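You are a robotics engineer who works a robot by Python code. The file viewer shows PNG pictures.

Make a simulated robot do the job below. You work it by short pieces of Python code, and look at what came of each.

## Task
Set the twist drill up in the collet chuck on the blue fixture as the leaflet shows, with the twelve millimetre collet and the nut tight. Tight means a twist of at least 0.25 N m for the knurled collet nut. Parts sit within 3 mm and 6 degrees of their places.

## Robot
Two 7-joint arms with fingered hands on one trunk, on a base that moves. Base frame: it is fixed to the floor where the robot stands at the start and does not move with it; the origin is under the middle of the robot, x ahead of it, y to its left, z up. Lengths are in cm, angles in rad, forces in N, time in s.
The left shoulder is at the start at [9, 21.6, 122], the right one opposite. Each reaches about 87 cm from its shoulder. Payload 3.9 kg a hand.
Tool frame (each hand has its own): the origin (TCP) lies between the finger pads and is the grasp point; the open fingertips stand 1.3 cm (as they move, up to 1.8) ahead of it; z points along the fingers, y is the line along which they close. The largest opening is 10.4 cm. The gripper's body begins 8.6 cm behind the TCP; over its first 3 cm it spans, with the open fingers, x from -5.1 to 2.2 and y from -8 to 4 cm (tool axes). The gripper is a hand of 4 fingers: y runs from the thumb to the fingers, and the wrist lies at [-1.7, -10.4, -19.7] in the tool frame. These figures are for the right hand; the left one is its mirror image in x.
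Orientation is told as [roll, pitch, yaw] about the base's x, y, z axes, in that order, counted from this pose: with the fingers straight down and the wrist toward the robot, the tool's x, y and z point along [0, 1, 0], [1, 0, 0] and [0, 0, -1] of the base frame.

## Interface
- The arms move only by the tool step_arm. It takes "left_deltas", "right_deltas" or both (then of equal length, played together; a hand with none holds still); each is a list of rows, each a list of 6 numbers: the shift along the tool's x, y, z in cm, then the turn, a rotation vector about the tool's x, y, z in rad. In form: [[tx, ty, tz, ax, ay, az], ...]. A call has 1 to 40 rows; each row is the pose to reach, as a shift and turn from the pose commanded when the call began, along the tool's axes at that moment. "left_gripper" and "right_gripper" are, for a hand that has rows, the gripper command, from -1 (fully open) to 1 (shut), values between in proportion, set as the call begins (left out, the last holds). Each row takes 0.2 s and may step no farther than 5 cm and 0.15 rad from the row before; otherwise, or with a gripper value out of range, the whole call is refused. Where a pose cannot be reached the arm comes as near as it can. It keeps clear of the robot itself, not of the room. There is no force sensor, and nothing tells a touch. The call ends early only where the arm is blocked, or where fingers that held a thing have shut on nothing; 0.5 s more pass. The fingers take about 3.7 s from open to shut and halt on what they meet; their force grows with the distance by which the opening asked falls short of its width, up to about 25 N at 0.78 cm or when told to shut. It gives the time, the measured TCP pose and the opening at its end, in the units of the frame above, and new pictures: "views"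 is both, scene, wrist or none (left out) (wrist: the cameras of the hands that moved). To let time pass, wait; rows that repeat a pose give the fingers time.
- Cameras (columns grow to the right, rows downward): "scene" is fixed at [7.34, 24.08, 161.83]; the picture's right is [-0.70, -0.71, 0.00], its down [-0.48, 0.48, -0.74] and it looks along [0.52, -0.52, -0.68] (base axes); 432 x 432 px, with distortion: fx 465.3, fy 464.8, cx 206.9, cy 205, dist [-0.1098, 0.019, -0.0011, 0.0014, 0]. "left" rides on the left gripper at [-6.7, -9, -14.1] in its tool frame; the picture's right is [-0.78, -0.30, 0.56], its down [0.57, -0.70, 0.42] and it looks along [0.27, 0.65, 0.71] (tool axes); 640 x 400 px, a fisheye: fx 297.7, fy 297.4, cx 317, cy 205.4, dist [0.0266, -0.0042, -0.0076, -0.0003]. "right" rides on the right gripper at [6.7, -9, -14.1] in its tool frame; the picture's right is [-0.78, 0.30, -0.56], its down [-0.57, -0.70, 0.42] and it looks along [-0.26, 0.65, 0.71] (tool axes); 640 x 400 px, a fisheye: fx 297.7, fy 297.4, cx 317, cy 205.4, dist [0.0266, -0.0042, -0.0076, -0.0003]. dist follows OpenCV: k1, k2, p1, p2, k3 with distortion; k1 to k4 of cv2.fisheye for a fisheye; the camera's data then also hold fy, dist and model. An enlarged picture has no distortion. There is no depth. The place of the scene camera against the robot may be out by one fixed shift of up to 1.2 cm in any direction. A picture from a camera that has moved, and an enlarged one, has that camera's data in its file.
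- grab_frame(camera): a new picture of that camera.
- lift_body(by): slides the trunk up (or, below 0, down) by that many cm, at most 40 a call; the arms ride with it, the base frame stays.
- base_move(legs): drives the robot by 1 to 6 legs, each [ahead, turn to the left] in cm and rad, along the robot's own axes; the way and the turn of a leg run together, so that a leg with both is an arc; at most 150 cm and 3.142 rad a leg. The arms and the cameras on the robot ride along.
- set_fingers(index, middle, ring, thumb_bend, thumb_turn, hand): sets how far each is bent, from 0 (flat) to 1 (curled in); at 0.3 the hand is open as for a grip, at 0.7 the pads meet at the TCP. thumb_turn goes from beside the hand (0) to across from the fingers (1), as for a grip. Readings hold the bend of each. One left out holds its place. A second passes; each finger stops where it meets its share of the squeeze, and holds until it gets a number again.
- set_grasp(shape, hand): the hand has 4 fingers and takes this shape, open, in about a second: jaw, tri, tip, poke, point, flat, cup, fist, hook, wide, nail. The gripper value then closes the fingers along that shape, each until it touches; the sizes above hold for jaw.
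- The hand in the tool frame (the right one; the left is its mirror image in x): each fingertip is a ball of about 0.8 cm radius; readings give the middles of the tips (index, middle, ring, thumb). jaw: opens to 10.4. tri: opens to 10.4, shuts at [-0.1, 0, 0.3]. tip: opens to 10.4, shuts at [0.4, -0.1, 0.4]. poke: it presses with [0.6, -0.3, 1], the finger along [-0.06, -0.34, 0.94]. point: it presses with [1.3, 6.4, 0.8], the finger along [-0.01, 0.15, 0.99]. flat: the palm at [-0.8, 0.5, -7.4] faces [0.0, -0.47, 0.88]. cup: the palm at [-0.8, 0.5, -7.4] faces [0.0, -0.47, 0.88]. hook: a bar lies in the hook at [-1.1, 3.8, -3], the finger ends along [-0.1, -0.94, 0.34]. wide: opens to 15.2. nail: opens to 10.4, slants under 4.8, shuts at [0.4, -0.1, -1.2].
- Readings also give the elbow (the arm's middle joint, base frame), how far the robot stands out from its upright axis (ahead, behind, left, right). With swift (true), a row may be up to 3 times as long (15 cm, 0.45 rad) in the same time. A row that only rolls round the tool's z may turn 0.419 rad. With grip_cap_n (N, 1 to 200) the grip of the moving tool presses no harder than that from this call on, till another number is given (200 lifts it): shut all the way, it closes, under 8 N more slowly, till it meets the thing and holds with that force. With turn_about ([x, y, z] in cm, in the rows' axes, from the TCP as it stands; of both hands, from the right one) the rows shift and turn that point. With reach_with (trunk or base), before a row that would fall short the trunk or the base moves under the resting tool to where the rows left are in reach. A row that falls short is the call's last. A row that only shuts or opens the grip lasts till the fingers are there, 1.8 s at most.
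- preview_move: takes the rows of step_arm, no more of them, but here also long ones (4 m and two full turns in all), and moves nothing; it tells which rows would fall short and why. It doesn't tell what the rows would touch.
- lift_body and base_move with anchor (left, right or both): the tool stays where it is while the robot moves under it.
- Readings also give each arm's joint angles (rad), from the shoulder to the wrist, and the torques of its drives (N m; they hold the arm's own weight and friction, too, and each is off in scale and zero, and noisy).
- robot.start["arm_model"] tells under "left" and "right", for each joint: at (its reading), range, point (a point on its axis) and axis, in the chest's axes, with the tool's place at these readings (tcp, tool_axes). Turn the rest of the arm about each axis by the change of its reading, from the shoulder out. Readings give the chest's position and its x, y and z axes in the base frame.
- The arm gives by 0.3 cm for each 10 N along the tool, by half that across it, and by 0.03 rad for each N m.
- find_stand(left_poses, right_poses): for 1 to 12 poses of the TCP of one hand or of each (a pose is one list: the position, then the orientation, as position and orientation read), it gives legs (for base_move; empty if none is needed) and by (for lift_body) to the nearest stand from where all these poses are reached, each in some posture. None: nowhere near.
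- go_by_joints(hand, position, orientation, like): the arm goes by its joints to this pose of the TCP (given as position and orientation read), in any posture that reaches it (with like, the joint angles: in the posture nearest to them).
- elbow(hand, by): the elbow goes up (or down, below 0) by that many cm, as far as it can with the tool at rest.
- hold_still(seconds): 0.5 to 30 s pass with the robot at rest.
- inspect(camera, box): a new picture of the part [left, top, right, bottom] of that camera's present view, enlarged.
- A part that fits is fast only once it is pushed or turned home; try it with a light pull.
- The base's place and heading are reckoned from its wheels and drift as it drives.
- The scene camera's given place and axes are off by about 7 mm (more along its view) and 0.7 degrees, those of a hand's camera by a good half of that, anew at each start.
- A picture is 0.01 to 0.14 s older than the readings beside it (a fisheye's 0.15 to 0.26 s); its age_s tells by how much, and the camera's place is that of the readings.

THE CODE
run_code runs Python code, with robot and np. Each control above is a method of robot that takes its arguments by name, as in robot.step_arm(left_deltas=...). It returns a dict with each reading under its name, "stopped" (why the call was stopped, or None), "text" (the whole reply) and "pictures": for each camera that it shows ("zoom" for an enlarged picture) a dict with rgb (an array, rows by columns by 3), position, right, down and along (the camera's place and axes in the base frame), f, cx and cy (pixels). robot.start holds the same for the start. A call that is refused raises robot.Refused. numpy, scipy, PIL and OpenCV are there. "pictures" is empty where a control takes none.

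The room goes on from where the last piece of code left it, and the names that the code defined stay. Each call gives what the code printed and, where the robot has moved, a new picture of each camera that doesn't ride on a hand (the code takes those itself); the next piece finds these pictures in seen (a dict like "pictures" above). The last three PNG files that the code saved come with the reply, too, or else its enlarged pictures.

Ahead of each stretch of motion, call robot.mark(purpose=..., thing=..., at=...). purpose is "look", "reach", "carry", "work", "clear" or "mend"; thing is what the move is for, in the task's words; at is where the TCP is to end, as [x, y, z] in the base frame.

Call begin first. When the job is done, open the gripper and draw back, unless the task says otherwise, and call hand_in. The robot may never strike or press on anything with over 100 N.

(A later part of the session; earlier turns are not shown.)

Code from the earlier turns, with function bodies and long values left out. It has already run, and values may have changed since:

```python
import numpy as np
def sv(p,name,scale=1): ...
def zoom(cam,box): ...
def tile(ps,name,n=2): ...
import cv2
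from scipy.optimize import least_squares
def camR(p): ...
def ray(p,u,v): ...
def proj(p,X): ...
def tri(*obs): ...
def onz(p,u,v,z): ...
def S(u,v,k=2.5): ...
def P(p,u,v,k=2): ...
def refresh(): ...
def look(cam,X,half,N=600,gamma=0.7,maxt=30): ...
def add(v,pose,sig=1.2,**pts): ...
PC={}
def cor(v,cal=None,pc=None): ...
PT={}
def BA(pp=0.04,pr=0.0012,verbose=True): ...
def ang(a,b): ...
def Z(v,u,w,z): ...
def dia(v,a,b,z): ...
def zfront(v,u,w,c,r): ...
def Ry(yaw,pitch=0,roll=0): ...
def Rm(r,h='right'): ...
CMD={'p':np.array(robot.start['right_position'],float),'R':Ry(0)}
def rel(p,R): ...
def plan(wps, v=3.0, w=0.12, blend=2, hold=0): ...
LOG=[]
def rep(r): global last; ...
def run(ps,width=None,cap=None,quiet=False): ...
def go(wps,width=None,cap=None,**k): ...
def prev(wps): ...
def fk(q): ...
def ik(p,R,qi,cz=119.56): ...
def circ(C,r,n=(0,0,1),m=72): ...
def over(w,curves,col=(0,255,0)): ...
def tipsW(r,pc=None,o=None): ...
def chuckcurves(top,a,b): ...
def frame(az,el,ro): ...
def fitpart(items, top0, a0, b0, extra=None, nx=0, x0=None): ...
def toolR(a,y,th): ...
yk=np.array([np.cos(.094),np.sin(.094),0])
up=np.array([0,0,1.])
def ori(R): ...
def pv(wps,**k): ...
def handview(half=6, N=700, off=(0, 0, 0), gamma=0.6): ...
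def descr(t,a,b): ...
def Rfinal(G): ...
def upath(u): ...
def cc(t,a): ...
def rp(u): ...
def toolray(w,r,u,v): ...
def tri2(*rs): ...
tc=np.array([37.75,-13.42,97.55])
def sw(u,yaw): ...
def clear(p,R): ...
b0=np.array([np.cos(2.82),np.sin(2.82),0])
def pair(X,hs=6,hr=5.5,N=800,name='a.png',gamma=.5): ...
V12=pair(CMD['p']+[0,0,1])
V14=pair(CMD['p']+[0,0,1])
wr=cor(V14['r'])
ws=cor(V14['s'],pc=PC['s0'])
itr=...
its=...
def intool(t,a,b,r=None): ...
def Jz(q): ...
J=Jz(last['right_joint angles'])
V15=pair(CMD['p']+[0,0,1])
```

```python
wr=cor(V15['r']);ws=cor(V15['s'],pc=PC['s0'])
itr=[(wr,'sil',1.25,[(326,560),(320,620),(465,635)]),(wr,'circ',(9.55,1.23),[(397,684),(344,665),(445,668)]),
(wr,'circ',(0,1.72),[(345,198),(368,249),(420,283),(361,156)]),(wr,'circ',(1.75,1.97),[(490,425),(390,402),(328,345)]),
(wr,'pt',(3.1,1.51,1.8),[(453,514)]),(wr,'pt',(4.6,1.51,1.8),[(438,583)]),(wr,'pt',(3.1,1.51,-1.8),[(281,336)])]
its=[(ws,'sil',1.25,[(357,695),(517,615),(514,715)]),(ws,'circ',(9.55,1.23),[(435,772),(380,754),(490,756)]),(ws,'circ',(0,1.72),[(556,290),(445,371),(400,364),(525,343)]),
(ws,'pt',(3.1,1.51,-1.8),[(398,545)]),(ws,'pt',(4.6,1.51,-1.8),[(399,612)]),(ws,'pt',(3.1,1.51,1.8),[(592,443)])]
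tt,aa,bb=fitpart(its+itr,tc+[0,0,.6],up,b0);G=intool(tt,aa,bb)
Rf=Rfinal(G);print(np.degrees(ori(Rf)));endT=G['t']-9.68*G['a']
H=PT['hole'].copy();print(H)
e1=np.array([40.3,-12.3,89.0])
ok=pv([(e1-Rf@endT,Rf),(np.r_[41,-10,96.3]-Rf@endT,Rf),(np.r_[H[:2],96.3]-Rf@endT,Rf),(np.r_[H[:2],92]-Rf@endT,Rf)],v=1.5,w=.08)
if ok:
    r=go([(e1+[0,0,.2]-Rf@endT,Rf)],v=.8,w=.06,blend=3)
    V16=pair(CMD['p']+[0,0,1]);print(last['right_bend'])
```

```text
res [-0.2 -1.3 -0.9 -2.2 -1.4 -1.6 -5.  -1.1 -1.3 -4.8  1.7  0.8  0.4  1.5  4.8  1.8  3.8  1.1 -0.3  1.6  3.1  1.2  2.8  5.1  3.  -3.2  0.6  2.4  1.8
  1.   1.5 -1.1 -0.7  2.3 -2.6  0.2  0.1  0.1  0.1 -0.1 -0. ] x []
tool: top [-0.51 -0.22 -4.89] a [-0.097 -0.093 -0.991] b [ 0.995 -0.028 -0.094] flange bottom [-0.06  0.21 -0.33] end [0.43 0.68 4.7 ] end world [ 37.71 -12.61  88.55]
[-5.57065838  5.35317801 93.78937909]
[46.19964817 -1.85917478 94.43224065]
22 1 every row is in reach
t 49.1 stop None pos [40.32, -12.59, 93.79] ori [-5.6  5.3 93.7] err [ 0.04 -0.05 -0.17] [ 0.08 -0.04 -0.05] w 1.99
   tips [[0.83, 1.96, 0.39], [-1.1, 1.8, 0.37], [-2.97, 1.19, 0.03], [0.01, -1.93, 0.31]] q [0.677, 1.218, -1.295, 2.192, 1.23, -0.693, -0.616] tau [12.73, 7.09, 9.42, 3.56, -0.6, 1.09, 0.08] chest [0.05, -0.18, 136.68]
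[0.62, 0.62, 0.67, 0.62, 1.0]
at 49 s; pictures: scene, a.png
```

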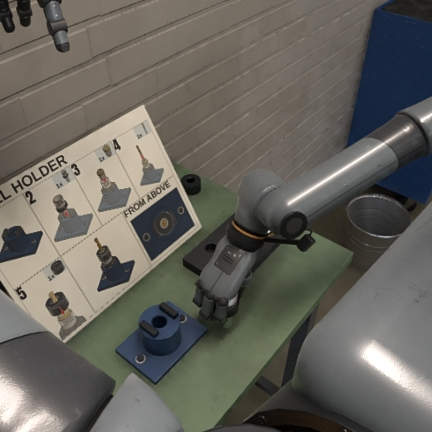

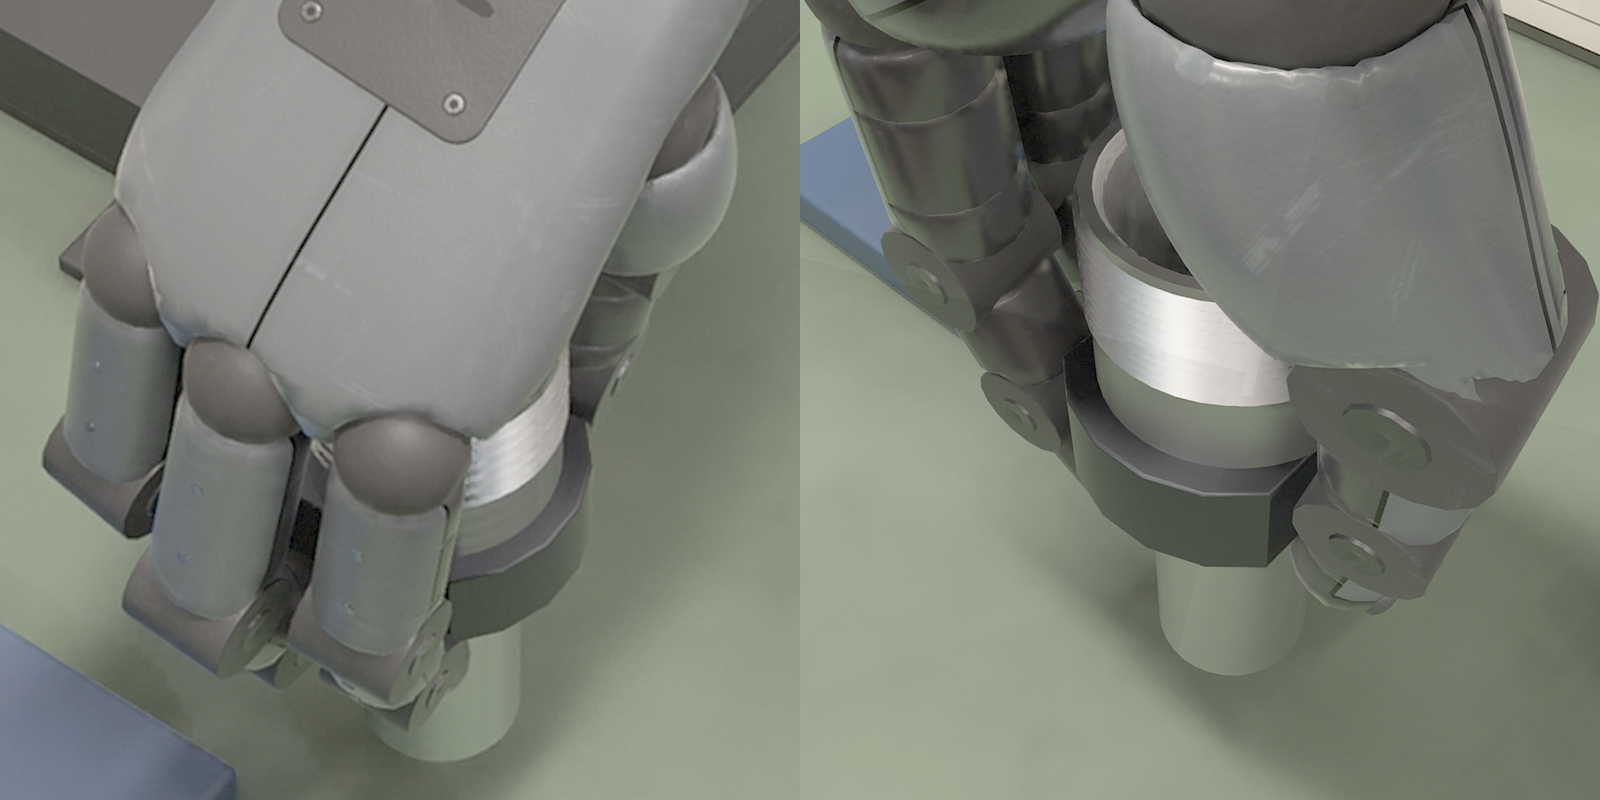

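```python
def Kof(v):return np.array([[v['f'],0,v['cx']],[0,v['f'],v['cy']],[0,0,1]])
def same(vn,vr):
    Hm=Kof(vn)@camR(vn).T@vn['R0']@vr['R0'].T@camR(vr)@np.linalg.inv(Kof(vr));N=vr['rgb'].shape[0]
    return cv2.warpPerspective(vn['rgb'],Hm,(N,N),flags=cv2.INTER_CUBIC|cv2.WARP_INVERSE_MAP)
def cmp(vn,vr):
    a=cv2.cvtColor(same(vn,vr),cv2.COLOR_RGB2GRAY);b=cv2.cvtColor(vr['rgb'],cv2.COLOR_RGB2GRAY);return np.dstack([a,b,b])
tile([same(V16['r'],V15['r']),cmp(V16['r'],V15['r'])],'a.png')
```

```text
at 49 s; pictures: a.png
```

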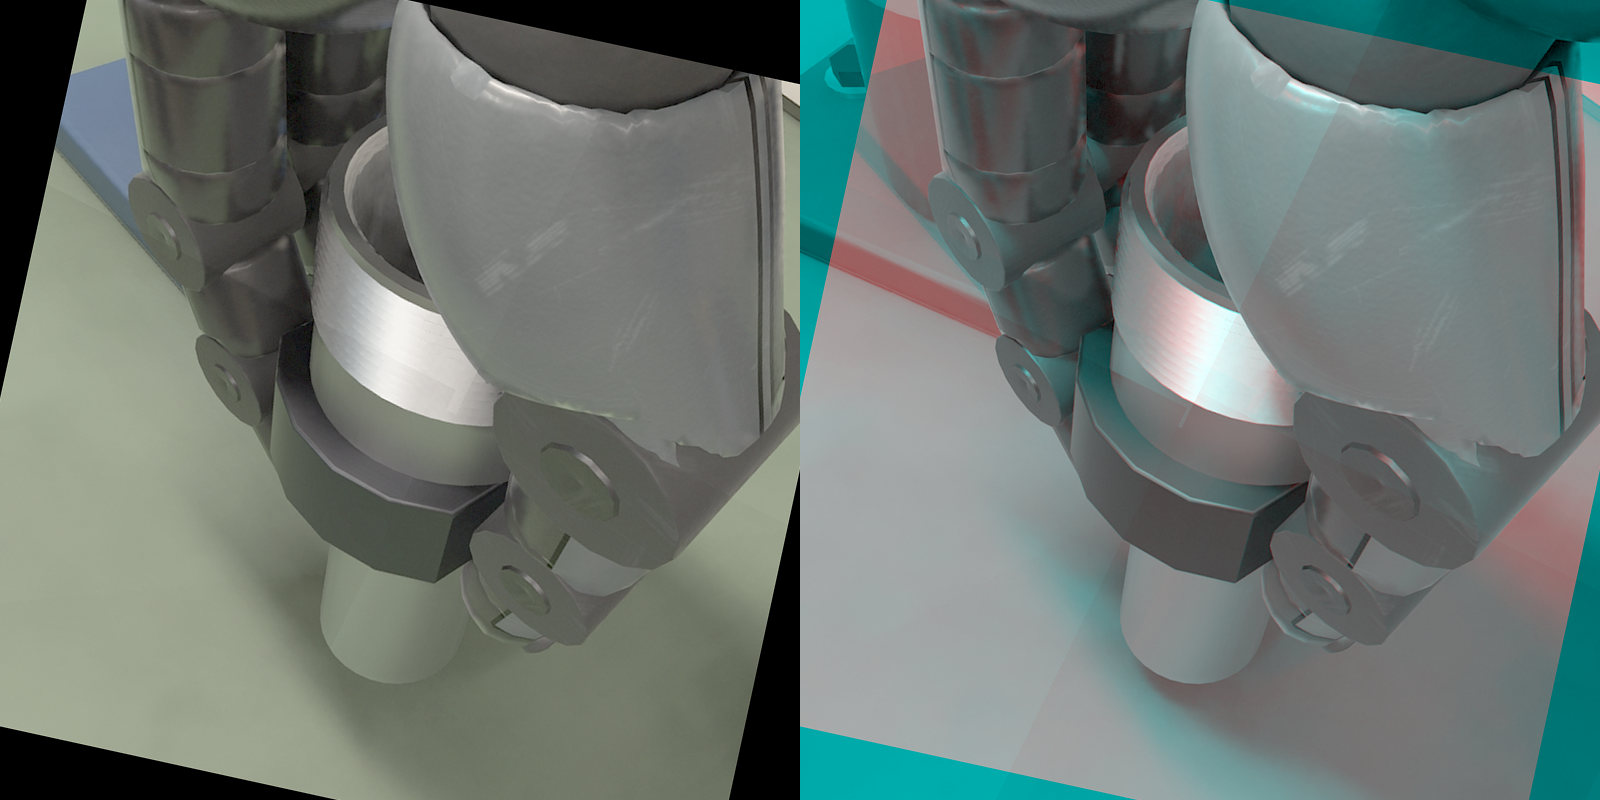

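```python
E=lambda x,y,z:np.array([x,y,z+.18])-Rf@endT
r=go([(E(41,-11,94),Rf),(E(43,-7.8,96.4),Rf),(E(H[0],H[1],96.3),Rf),(E(H[0],H[1],95.0),Rf,.8)],v=1.3,blend=2)
V17=pair(H+[0,0,2],hs=5.5,hr=5.5,N=900)
tile([cmp(V17['r'],V15['r'])],'b.png')
```

```text
t 53.2 stop None pos [46.18, -1.91, 99.85] ori [-5.6  5.3 93.6] err [-0.    0.19 -0.09] [ 0.08 -0.04 -0.16] w 1.99
   tips [[0.83, 1.96, 0.39], [-1.1, 1.8, 0.37], [-2.97, 1.19, 0.03], [-0.01, -2.02, 0.3]] q [0.89, 0.922, -1.243, 2.051, 1.255, -0.883, -0.431] tau [16.0, 4.95, 11.52, 2.74, -0.83, 1.12, 0.08] chest [0.06, -0.16, 136.68]
at 53 s; pictures: scene, a.png, b.png
```

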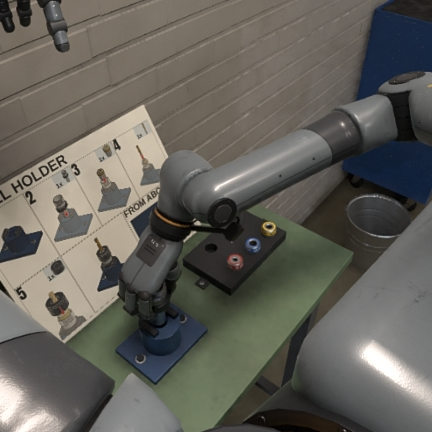

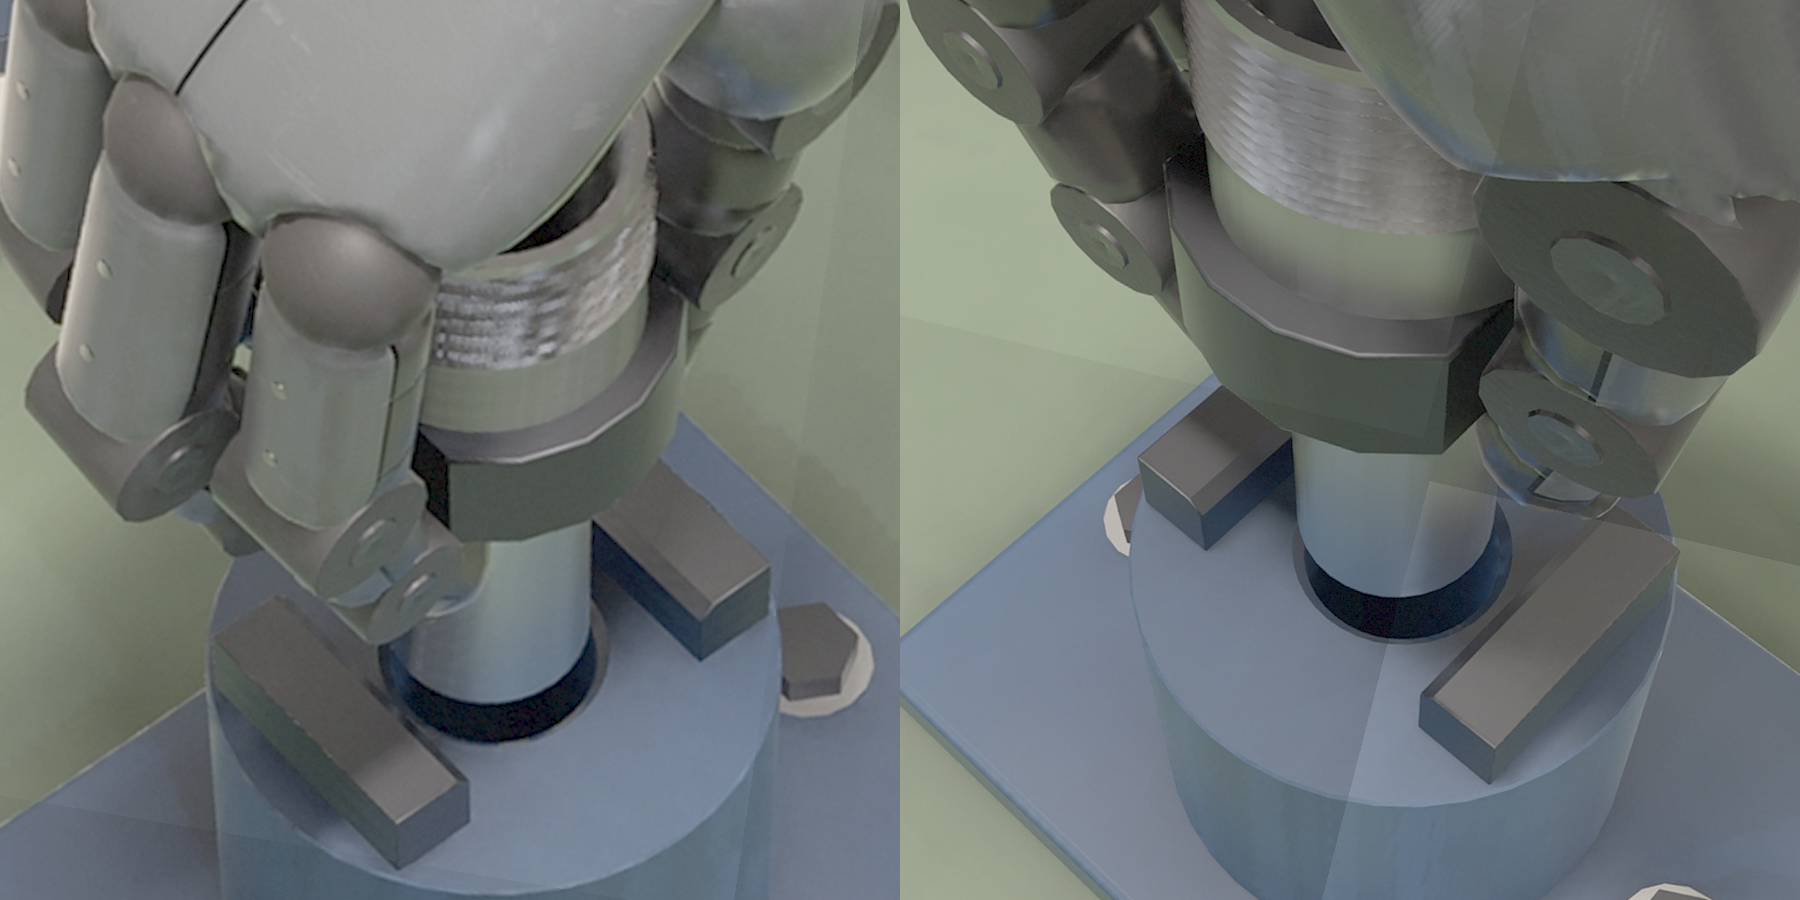

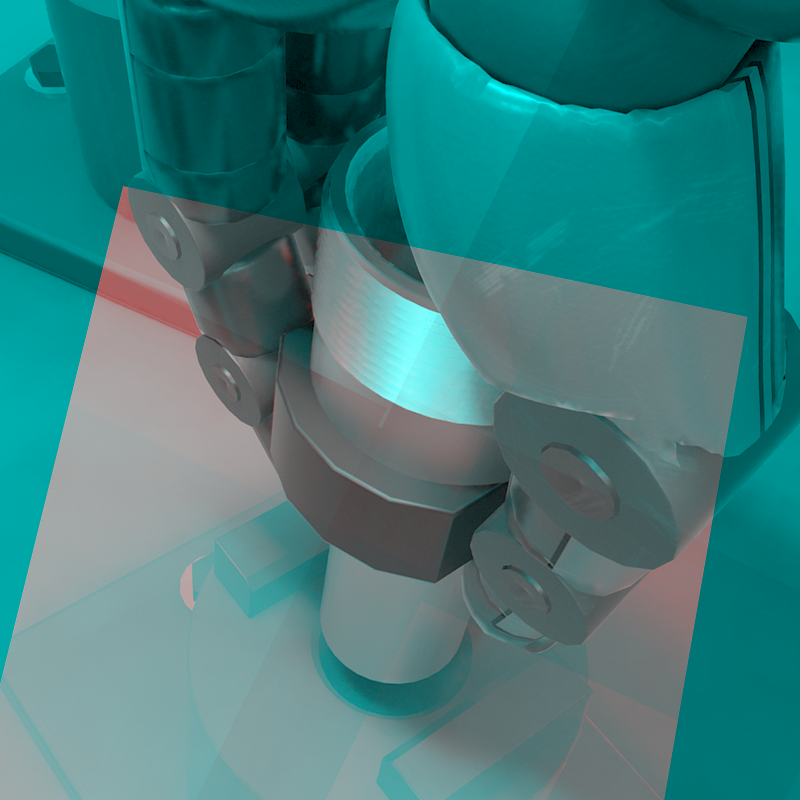

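```python
def pnp(v,pts,pp=.1,pr=.006):
    def res(x):
        w=cor(v,pc=x);return np.r_[np.ravel([proj(w,PT[n])[0]-uv for n,uv in pts.items()])/1.5,x[:3]/pp,x[3:]/pr]
    so=least_squares(res,np.zeros(6),x_scale=[1,1,1,.01,.01,.01]);print('pnp',so.fun.round(1));return cor(v,pc=so.x)
wr=pnp(V17['r'],dict(kLn=(239,456),kRn=(594,748),kRf=(780,550),hole=(502.5,548)))
ws=pnp(V17['s'],dict(kLf=(213,642),kLn=(396,826),kRn=(769,567),hole=(494,649)))
itr=[(wr,'sil',1.25,[(392,440),(397,515),(596,510)]),(wr,'circ',(9.55,1.23),[(500,597),(430,575),(570,568)]),
(wr,'circ',(1.75,1.97),[(520,235),(400,211),(320,150)]),(wr,'circ',(0,1.72),[(440,49),(380,24)]),
(wr,'pt',(3.1,1.51,1.8),[(548,357)]),(wr,'pt',(4.6,1.51,1.8),[(543,453)]),(wr,'pt',(3.1,1.51,-1.8),[(267,164)])]
its=[(ws,'sil',1.25,[(592,530),(589,620)]),(ws,'circ',(9.55,1.23),[(490,703),(420,681),(560,679)]),(ws,'circ',(1.75,1.97),[(480,370),(560,354),(630,302)]),
(ws,'pt',(3.1,1.51,-1.8),[(449,461)]),(ws,'pt',(4.6,1.51,-1.8),[(450,540)])]
tt,aa,bb=fitpart(its+itr,H+[0,0,10.3],up,-yk);G2=intool(tt,aa,bb)
print('end-hole',(tt-9.68*aa-H).round(2),'a',aa.round(3),'flat az',np.degrees(np.arctan2(-bb[1],-bb[0])).round(1))
```

```text
pnp [-0.3  0.7  0.6  0.1 -0.   0.6 -0.4 -1.5 -0.1 -0.1  0.3  0.4 -0.2  0.8]
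pnp [-0.  -1.7  0.4 -0.1  0.  -0.6 -0.4  2.4  0.2 -0.1  0.2  0.3 -1.1 -0.6]
res [ 0.9 -0.2 -0.8 -0.6 -0.   1.3 -0.1 -1.3  0.4  1.5  0.5  0.3  1.3  1.   0.3 -0.2  0.6 -0.3  0.7  0.4 -0.1  1.   0.8  0.2  2.7 -0.6  0.9 -0.7 -1.5
  0.  -0.   0.  -0.   0.   0. ] x []
tool: top [-0.45 -0.35 -4.87] a [-0.095 -0.096 -0.991] b [ 0.995 -0.036 -0.092] flange bottom [-0.02  0.09 -0.32] end [0.47 0.58 4.72] end world [46.17 -1.77 95.08]
end-hole [-0.03  0.09  0.64] a [-0.002 -0.004  1.   ] flat az 5.7
at 53 s; pictures: none, as the robot has not moved
```

```python
T=tipsW(last);print(T.round(2));dz=T[[0,1,3],2].min()-96.6;print(dz)
p=CMD['p']+[.03,-.09,0]
r=go([(p-[0,0,.4],Rf),(p-[0,0,dz],Rf)],v=.4)
V18=pair(H+[0,0,2],hs=5.5,hr=5.5,N=800)
tile([cmp(V18['r'],V15['r'])],'b.png')
```

```text
[[ 45.27  -0.05  99.2 ]
 [ 47.2   -0.07  99.43]
 [ 49.06  -0.52 100.  ]
 [ 46.35  -3.94  99.74]]
2.6025805214513724
t 55.3 stop None pos [46.02, -2.22, 97.22] ori [-5.6  5.3 93.6] err [-0.19 -0.03 -0.12] [ 0.08 -0.04 -0.16] w 1.97
   tips [[0.83, 1.96, 0.39], [-1.1, 1.8, 0.37], [-2.97, 1.19, 0.03], [0.01, -1.84, 0.28]] q [0.859, 0.895, -1.269, 2.005, 1.222, -0.852, -0.456] tau [16.04, 4.05, 11.18, 2.79, -0.79, 1.07, 0.07] chest [0.07, -0.15, 136.68]
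at 55 s; pictures: scene, a.png, b.png
```

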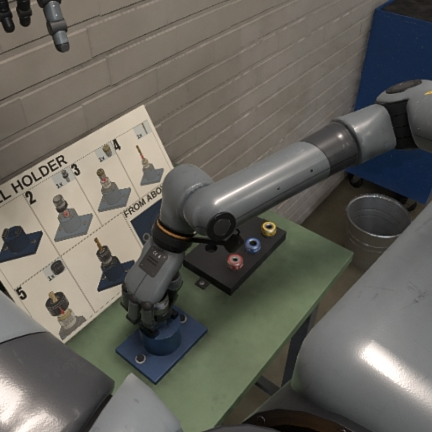

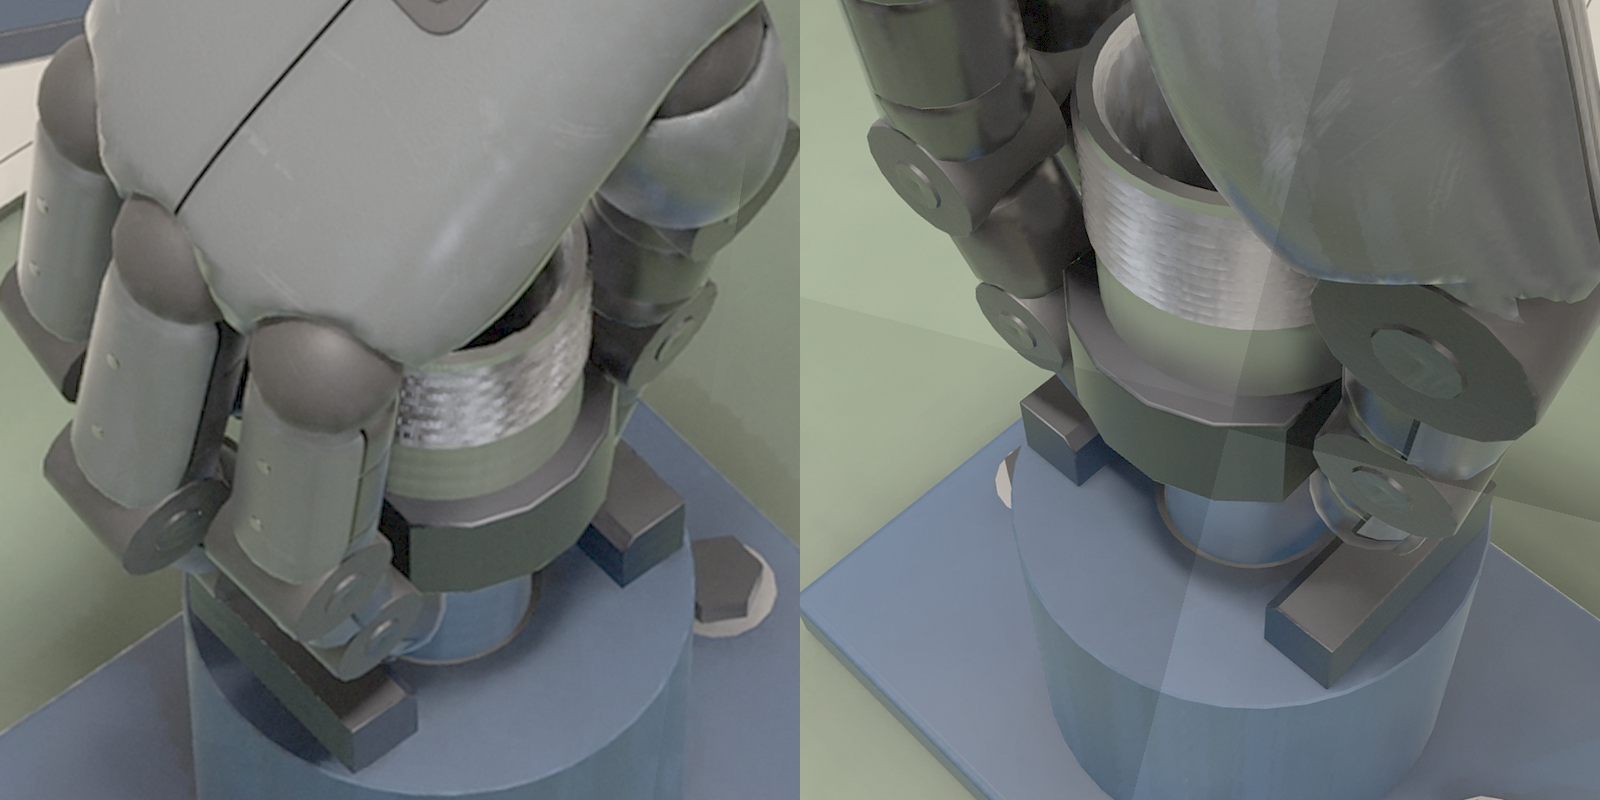

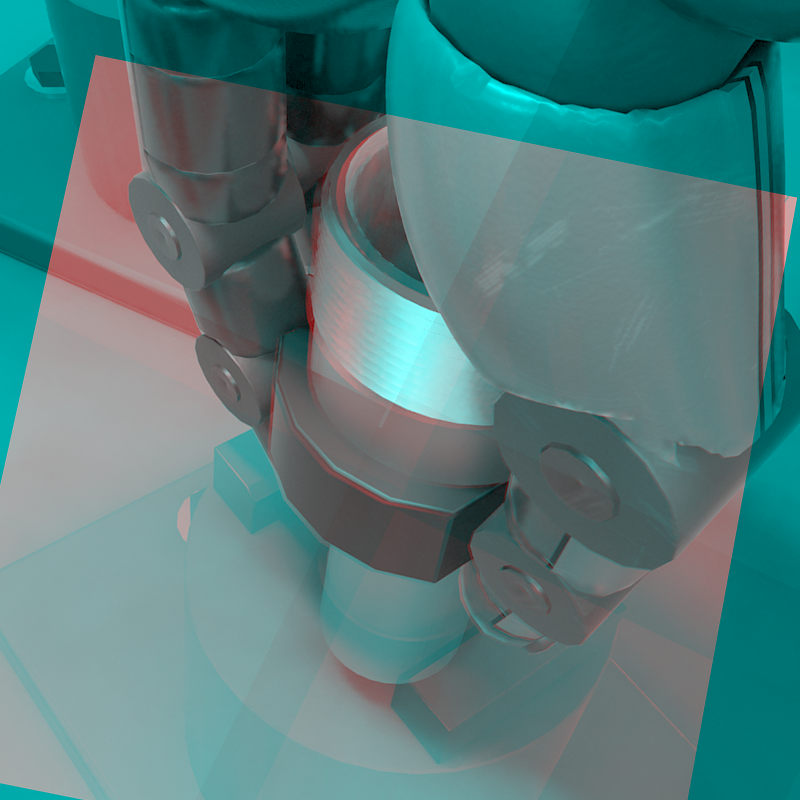

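```python
r=run([(CMD['p'],CMD['R'])]*2,width=3.1)
r=run([(CMD['p'],CMD['R'])]*3,width=4.8)
V19=pair(H+[0,0,2],hs=5.5,hr=5.5,N=900)
```

```text
t 57.6 stop None pos [46.06, -2.02, 97.4] ori [-5.8  5.2 93.6] err [-0.15  0.17  0.06] [ 0.21 -0.2  -0.15] w 3.34
   tips [[0.9, 2.59, 0.39], [-1.11, 2.56, 0.48], [-3.06, 2.02, 0.02], [0.0, -2.41, 0.23]] q [0.859, 0.895, -1.269, 2.004, 1.22, -0.848, -0.456] tau [12.68, 5.03, 7.56, 1.24, -0.47, -0.12, 0.05] chest [0.1, 0.09, 136.71]
t 59.4 stop None pos [45.99, -2.26, 97.23] ori [-5.6  5.3 93.7] err [-0.22 -0.07 -0.11] [ 0.08 -0.04 -0.05] w 4.92
   tips [[0.98, 3.35, 0.37], [-1.06, 3.21, 0.41], [-3.26, 3.18, -0.07], [-0.01, -3.3, 0.3]] q [0.859, 0.897, -1.269, 2.005, 1.222, -0.85, -0.457] tau [14.13, 4.88, 8.96, 1.97, -0.68, 0.54, 0.07] chest [0.1, 0.05, 136.7]
at 59 s; pictures: scene, a.png
```

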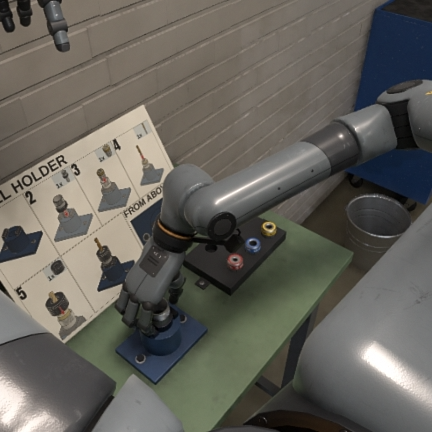

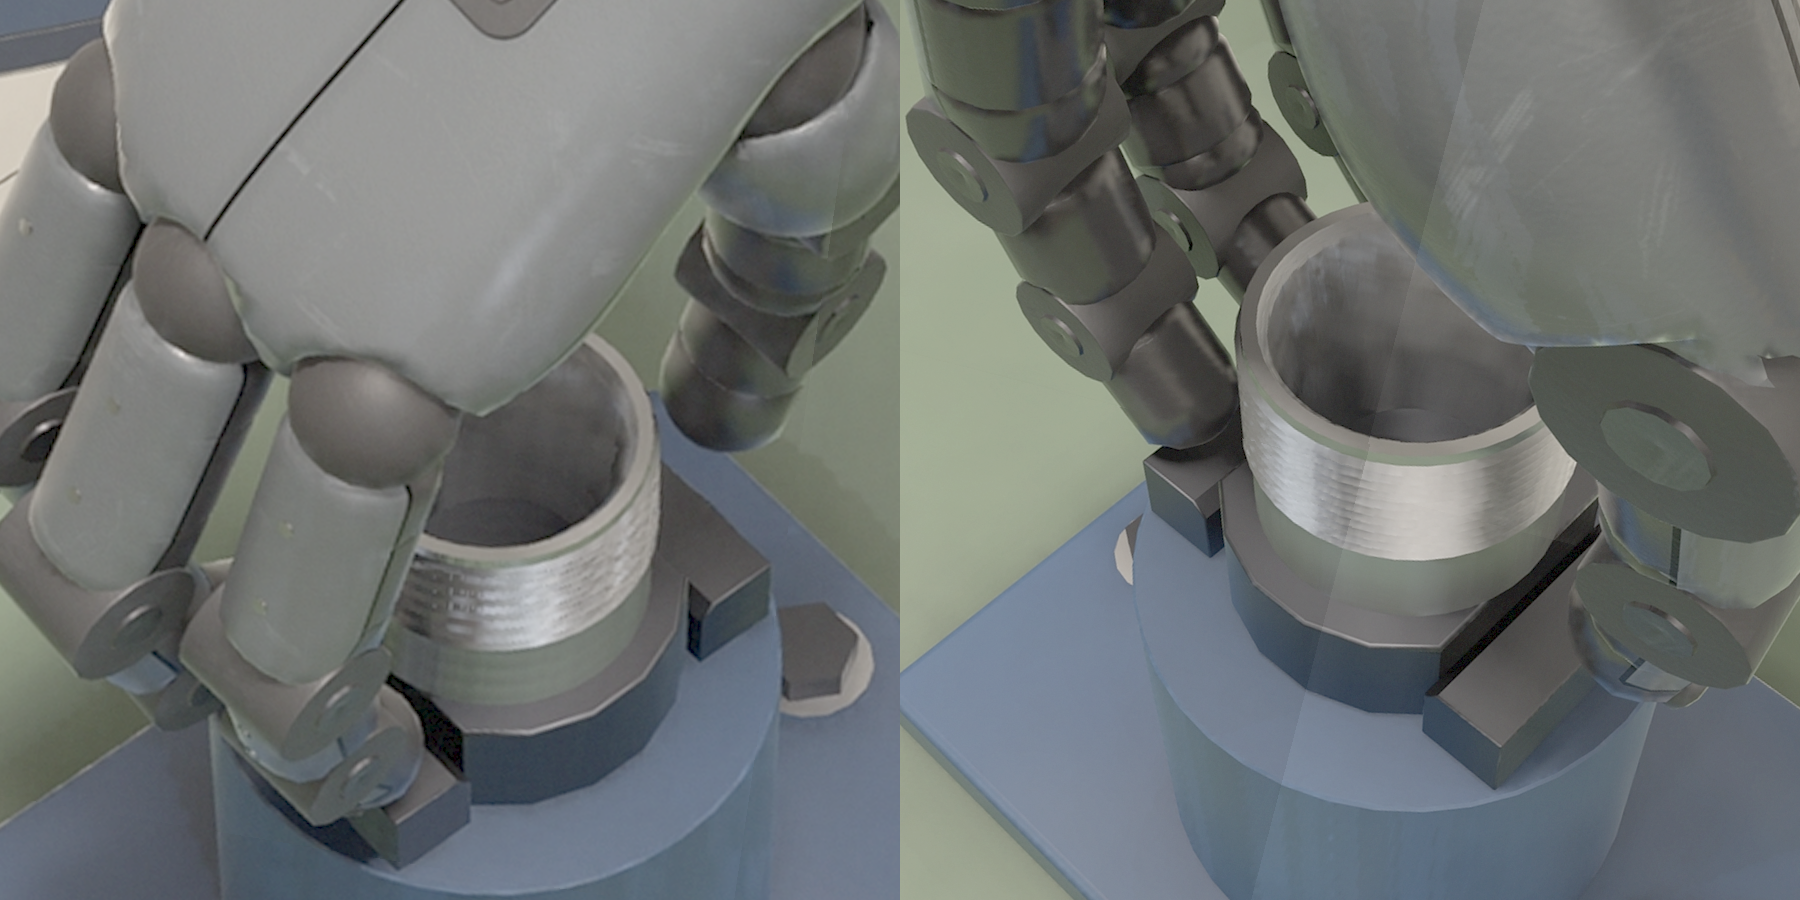

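```python
wr=pnp(V19['r'],dict(kLn=(244,462),kRn=(600,752),kRf=tuple(proj(cor(V19['r']),PT['kRf'])[0]+np.array([600,752])-proj(cor(V19['r']),PT['kRn'])[0])))
ws=cor(V19['s'],pc=PC['s0'])
itr=[(wr,'circ',(1.75,1.97),[(510,559),(410,536),(620,527)]),(wr,'circ',(0,1.72),[(357,320),(515,443),(420,418),(620,412),(400,250)]),(wr,'pt',(3.1,1.51,1.8),[(541,647)]),(wr,'pt',(3.1,1.51,-1.8),[(321,482)])]
its=[(ws,'circ',(0,1.72),[(638,430),(495,547),(420,529),(590,512)]),(ws,'pt',(3.1,1.51,-1.8),[(463,732)]),(ws,'pt',(3.1,1.51,1.8),[(688,580)])]
CH,aa,bb=fitpart(its+itr,H+[0,0,4.6],up,-yk);print('chuck top - hole',(CH-H).round(2),aa.round(3),np.degrees(np.arctan2(-bb[1],-bb[0])).round(1))
Y=PT['yel'].copy();print(Y)
w1=[(CMD['p']+[0,0,4.5],Rf,2)]
w2=[([47.5,-12,103],Ry(70)),([Y[0],Y[1],100.5],Ry(5)),([Y[0]+.05,Y[1]+.15,94.6],Ry(5),2.2)]
if pv(w1+w2,v=3.2,w=.13):
    robot.mark(purpose='reach',thing='twelve millimetre collet',at=[float(Y[0]),float(Y[1]),91.7])
    r=go(w1+w2,v=3.2,w=.13)
    V20=pair(Y+[0,0,1],hs=5.5,hr=5.5,N=900)
    V20['t']=look('right',[51,-27,91],8,N=800);sv(V20['t'],'b.png')
```

```text
pnp [ 0.   1.  -0.6 -0.6  0.5 -0.4 -0.   1.1 -0.1 -0.  -0.4  1.3]
res [-0.2  0.6 -0.6 -1.9 -0.4  1.2 -0.3 -2.5 -0.3  2.2 -2.2 -0.4  0.8  0.6 -1.2 -3.6 -0.3  3.1  0.1 -0.1 -0.  -0.   0.  -0.  -0.   0. ] x []
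chuck top - hole [-0.02 -0.01  4.68] [-0.006  0.008  1.   ] 5.8
[ 48.88252528 -34.8018403   92.44382109]
20 1 every row is in reach
t 63.9 stop None pos [49.05, -34.67, 94.66] ori [ 0.1 -0.4  5. ] err [ 0.12 -0.02  0.06] [ 0.09 -0.39  0.04] w 4.91
   tips [[1.0, 3.24, 0.38], [-1.1, 3.26, 0.4], [-3.26, 3.18, -0.07], [-0.01, -3.3, 0.3]] q [0.094, 1.414, -0.824, 1.993, 0.36, -0.55, 1.112] tau [7.86, 11.09, 8.53, 1.33, -0.85, 0.26, 0.08] chest [0.03, -0.07, 136.9]
at 64 s; pictures: scene, a.png, b.png
```

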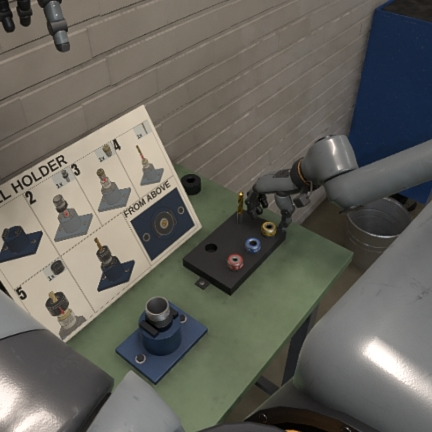

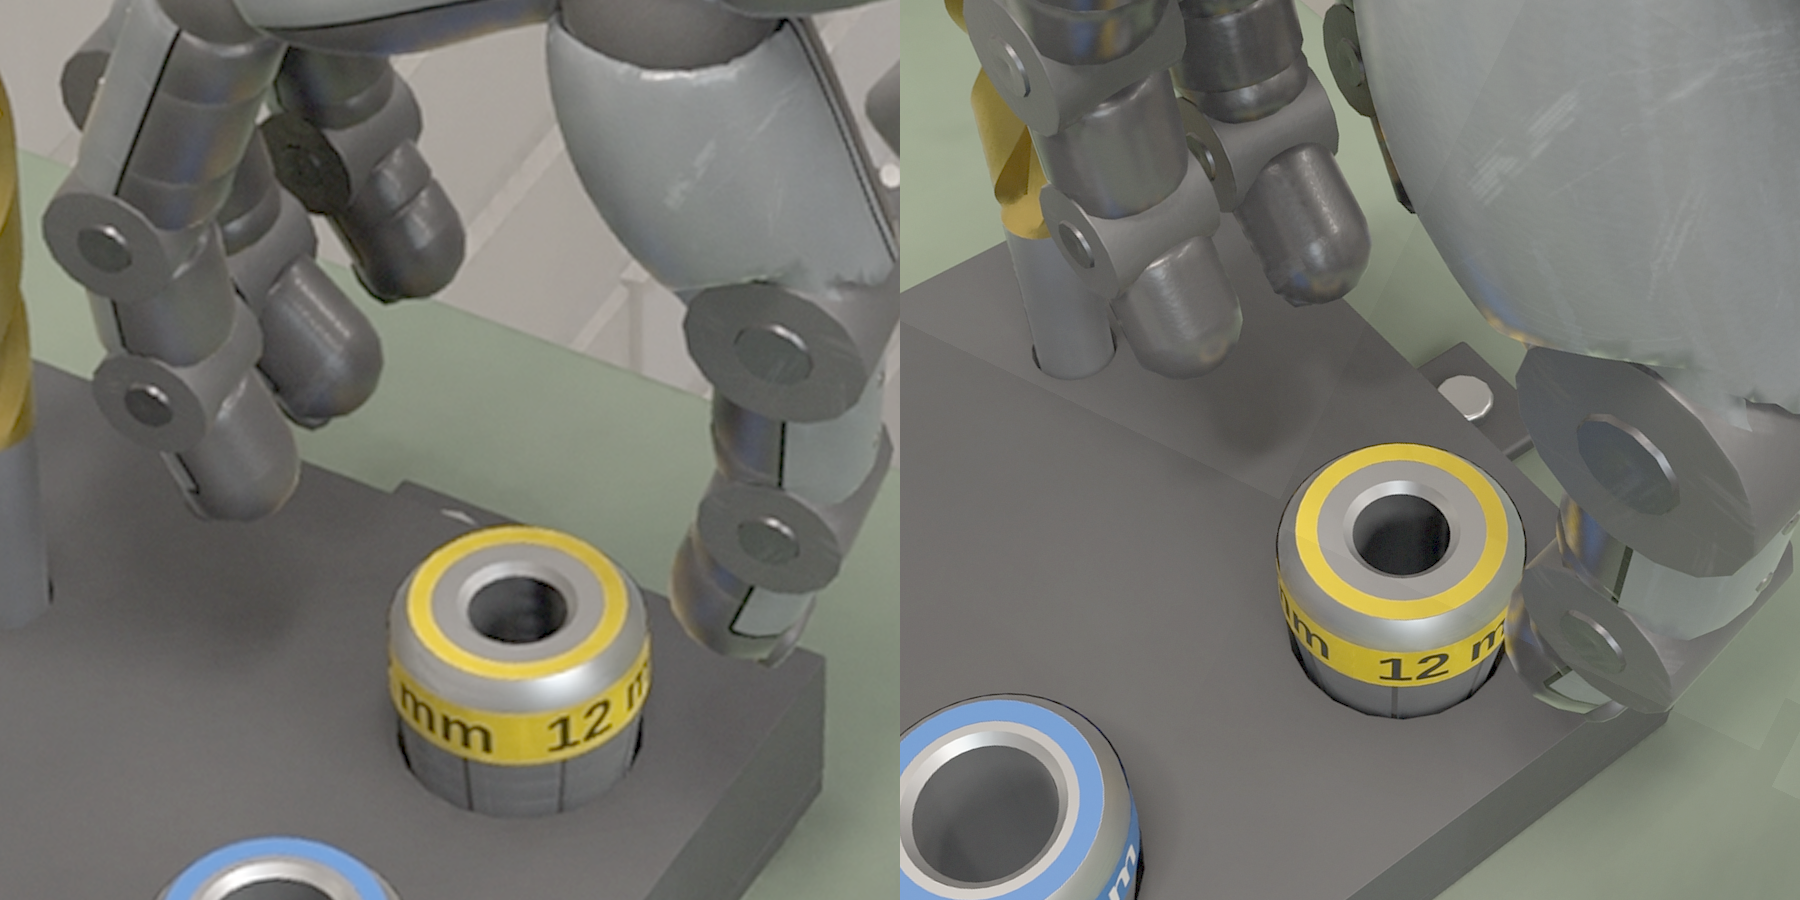

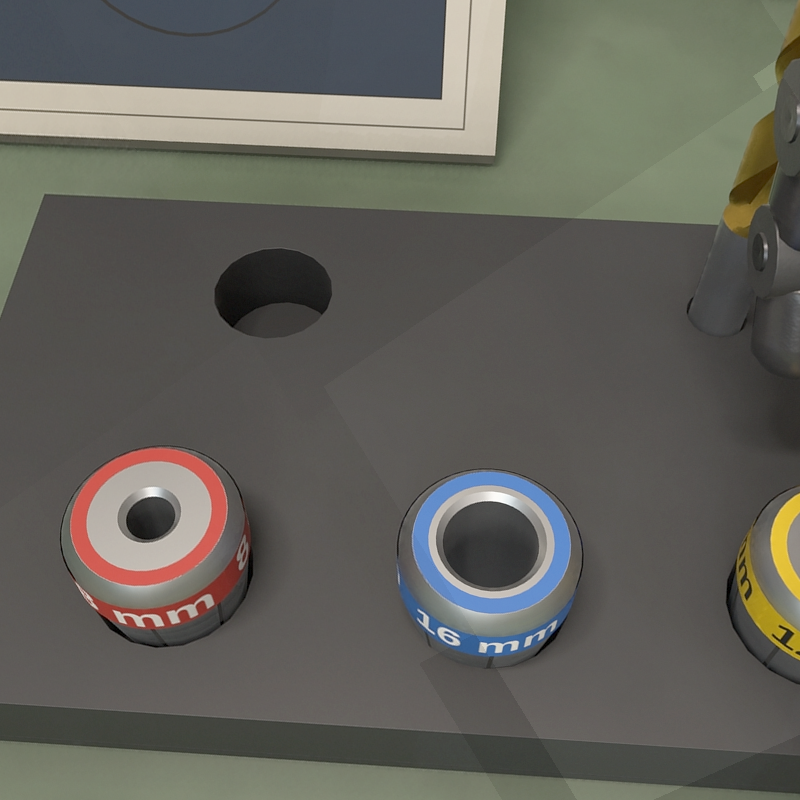

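```python
add(V20['t'],'r20',sig=1.3,T2=(44,194),aBR=(442,99),cs=(273,291.5),red=(149,513.5),blue=(492,540))
add(V20['r'],'r20',sig=1.6,yel=(501.5,528.5))
add(V20['s'],'s0',sig=2,yel=(517,602),T4=(824,655))
BA(pp=.1,pr=.005,verbose=False);Y=PT['yel'].copy();dH=PT['hole']-H;H=PT['hole'].copy();CH=CH+dH;print(Y,H,PT['T4'],PC['r20'])
wr=cor(V20['r'],pc=PC['r20']);ws=cor(V20['s'],pc=PC['s0'])
T=tipsW(last,PC['r20'],V20['r']['position']);R=Rm(last)
print('tips rel collet, tool axes',((T-Y)@R).round(2))
print('band',zfront(V20['s'],519,713,Y,1.65),zfront(V20['s'],519,766,Y,1.65))
tile([over(w,[circ(t,.75,t-w['position'],30) for t in T]+[circ(Y,1.37)]) for w in (ws,wr)],'a.png')
w=cor(V12['r'])
itr=[(w,'sil',1.25,[(358,515),(362,595)]),(w,'circ',(9.55,1.23),[(437,652),(385,634),(490,633)]),(w,'circ',(0,1.72),[(282,100),(320,165),(400,194),(320,42)]),(w,'circ',(1.75,1.97),[(450,339),(350,319),(285,265)]),(w,'pt',(3.1,1.51,1.8),[(433,441)]),(w,'pt',(4.6,1.51,1.8),[(433,523)])]
t_,a_,b_=fitpart(itr,tc,up,b0);g=intool(t_,a_,b_,V12['rd']);print('grip centre seen',g['t']+g['a']*(.35-g['t'][2])/g['a'][2])
w=cor(V20['r']);o,d=ray(w,501.5,528.5);X=o+d*np.linalg.norm(Y-wr['position']);print('collet top in tool',R.T@(X-last['right_position']))
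```

```text
rms 0.53 [('drill', 'r0', array([ 2.8, -0.4]))]
scene [ 0.13 -0.04 -0.14] [ 0.56 -0.31  0.59] sd [0.23 0.23 0.26]
left [ 0.13 -0.07 -0.09] [0.05 0.06 0.13] sd [0.15 0.14 0.16]
right [-0.1  -0.44  0.18] [0.45 0.15 0.04] sd [0.13 0.11 0.14]
[ 48.86504986 -34.78902185  92.40261884] [46.19393268 -1.83892601 94.40965019] [ 46.42048107 -38.00326358  90.19401192] [ 0.05418521 -0.01505468  0.06116281  0.00036236 -0.00328388  0.00306882]
tips rel collet, tool axes [[ 1.12  3.57 -1.98]
 [-0.98  3.59 -1.96]
 [-3.14  3.52 -2.43]
 [ 0.09 -2.97 -2.04]]
band 91.67 90.75
res [-1.3  0.1  0.3  0.6 -0.5  0.2  0.7  0.7  0.7  0.8 -0.7 -0.9  0.   2.  -0.1 -0.2 -0.   0.   0.   0.1  0.1 -0. ] x []
tool: top [-0.17  0.44 -6.  ] a [-0.007  0.026 -1.   ] b [ 1.    -0.007 -0.008] flange bottom [-0.14  0.32 -1.4 ] end [-0.1   0.19  3.68] end world [ 37.99 -13.29  87.73]
grip centre seen [-0.12822407  0.27150187  0.35      ]
collet top in tool [-0.10636173 -0.33768653  2.3454561 ]
at 64 s; pictures: a.png
```

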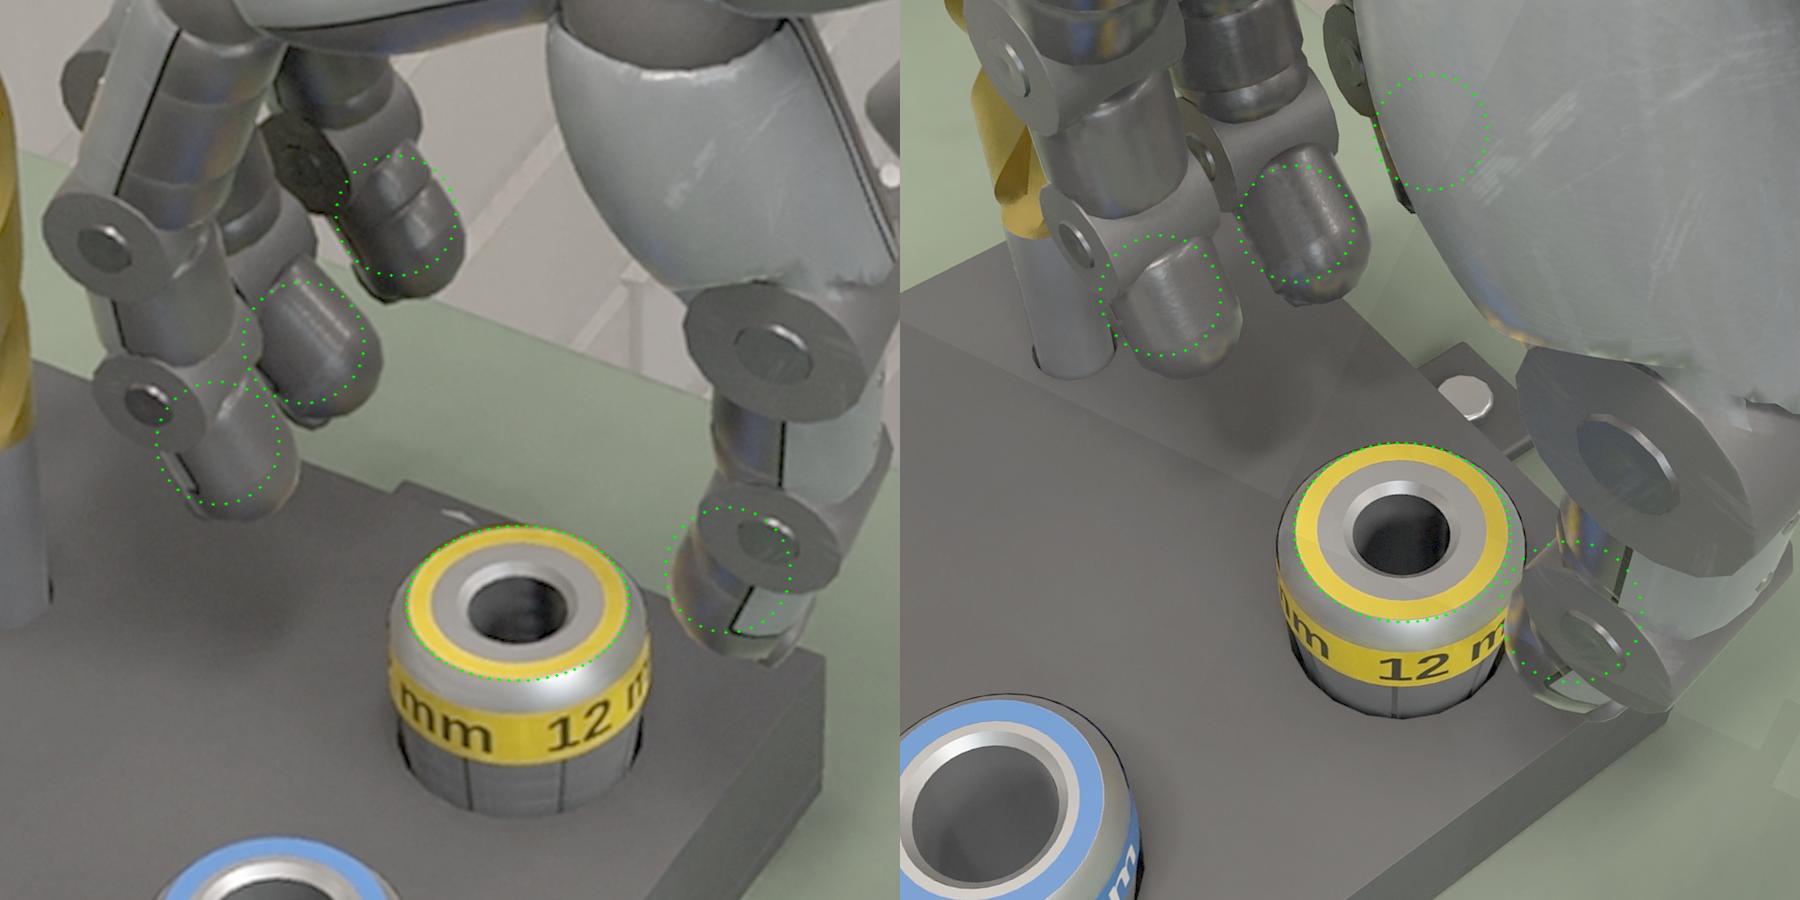

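```python
p=CMD['p']+CMD['R']@np.array([0,-.28,3.0])
r=go([(p,CMD['R'])],v=1.5)
V21=pair(Y,hs=4.5,hr=4.5,N=700,name='a.png')
r=run([(CMD['p'],CMD['R'])]*3,width=2.2,cap=8)
V22=pair(Y,hs=4.5,hr=4.5,N=700,name='b.png')
robot.mark(purpose='carry',thing='twelve millimetre collet',at=[float(CH[0]),float(CH[1]),100.5])
r=go([(CMD['p']+[0,0,.6],CMD['R'])],v=.3,hold=2)
V23=pair(Y+[0,0,.6],hs=4.5,hr=4.5,N=700,name='c.png')
```

```text
t 65.2 stop None pos [48.55, -34.87, 91.66] ori [ 0.1 -0.4  5.2] err [-0.1  -0.19  0.06] [ 0.09 -0.39  0.16] w 4.9
   tips [[1.0, 3.24, 0.38], [-1.1, 3.26, 0.4], [-3.26, 3.18, -0.07], [-0.01, -3.3, 0.3]] q [0.066, 1.332, -0.831, 1.918, 0.286, -0.525, 1.11] tau [7.13, 10.82, 7.7, 0.85, -0.76, 0.37, 0.06] chest [0.02, -0.07, 136.91]
t 66.6 stop None pos [48.5, -34.83, 91.7] ori [ 0.1 -0.4  5. ] err [-0.15 -0.15  0.1 ] [ 0.09 -0.39  0.04] w 2.83
   tips [[0.91, 2.13, 0.33], [-1.14, 2.24, 0.4], [-3.04, 1.7, 0.05], [-0.05, -1.91, 0.16]] q [0.066, 1.332, -0.833, 1.92, 0.29, -0.527, 1.11] tau [7.33, 11.66, 6.74, 0.84, -0.55, -0.05, -0.06] chest [-0.02, -0.04, 136.9]
t 67.9 stop None pos [48.48, -34.8, 92.05] ori [ 0.1 -0.3  5. ] err [-0.17 -0.12 -0.15] [ 0.08 -0.28  0.04] w 2.59
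   tips [[0.93, 2.15, 0.39], [-1.14, 2.24, 0.4], [-3.13, 1.6, -0.02], [0.01, -1.97, 0.25]] q [0.068, 1.344, -0.829, 1.932, 0.297, -0.532, 1.11] tau [9.25, 11.23, 8.92, 1.42, -0.95, 0.51, 0.06] chest [0.05, -0.1, 136.9]
at 68 s; pictures: scene, a.png, b.png, c.png
```

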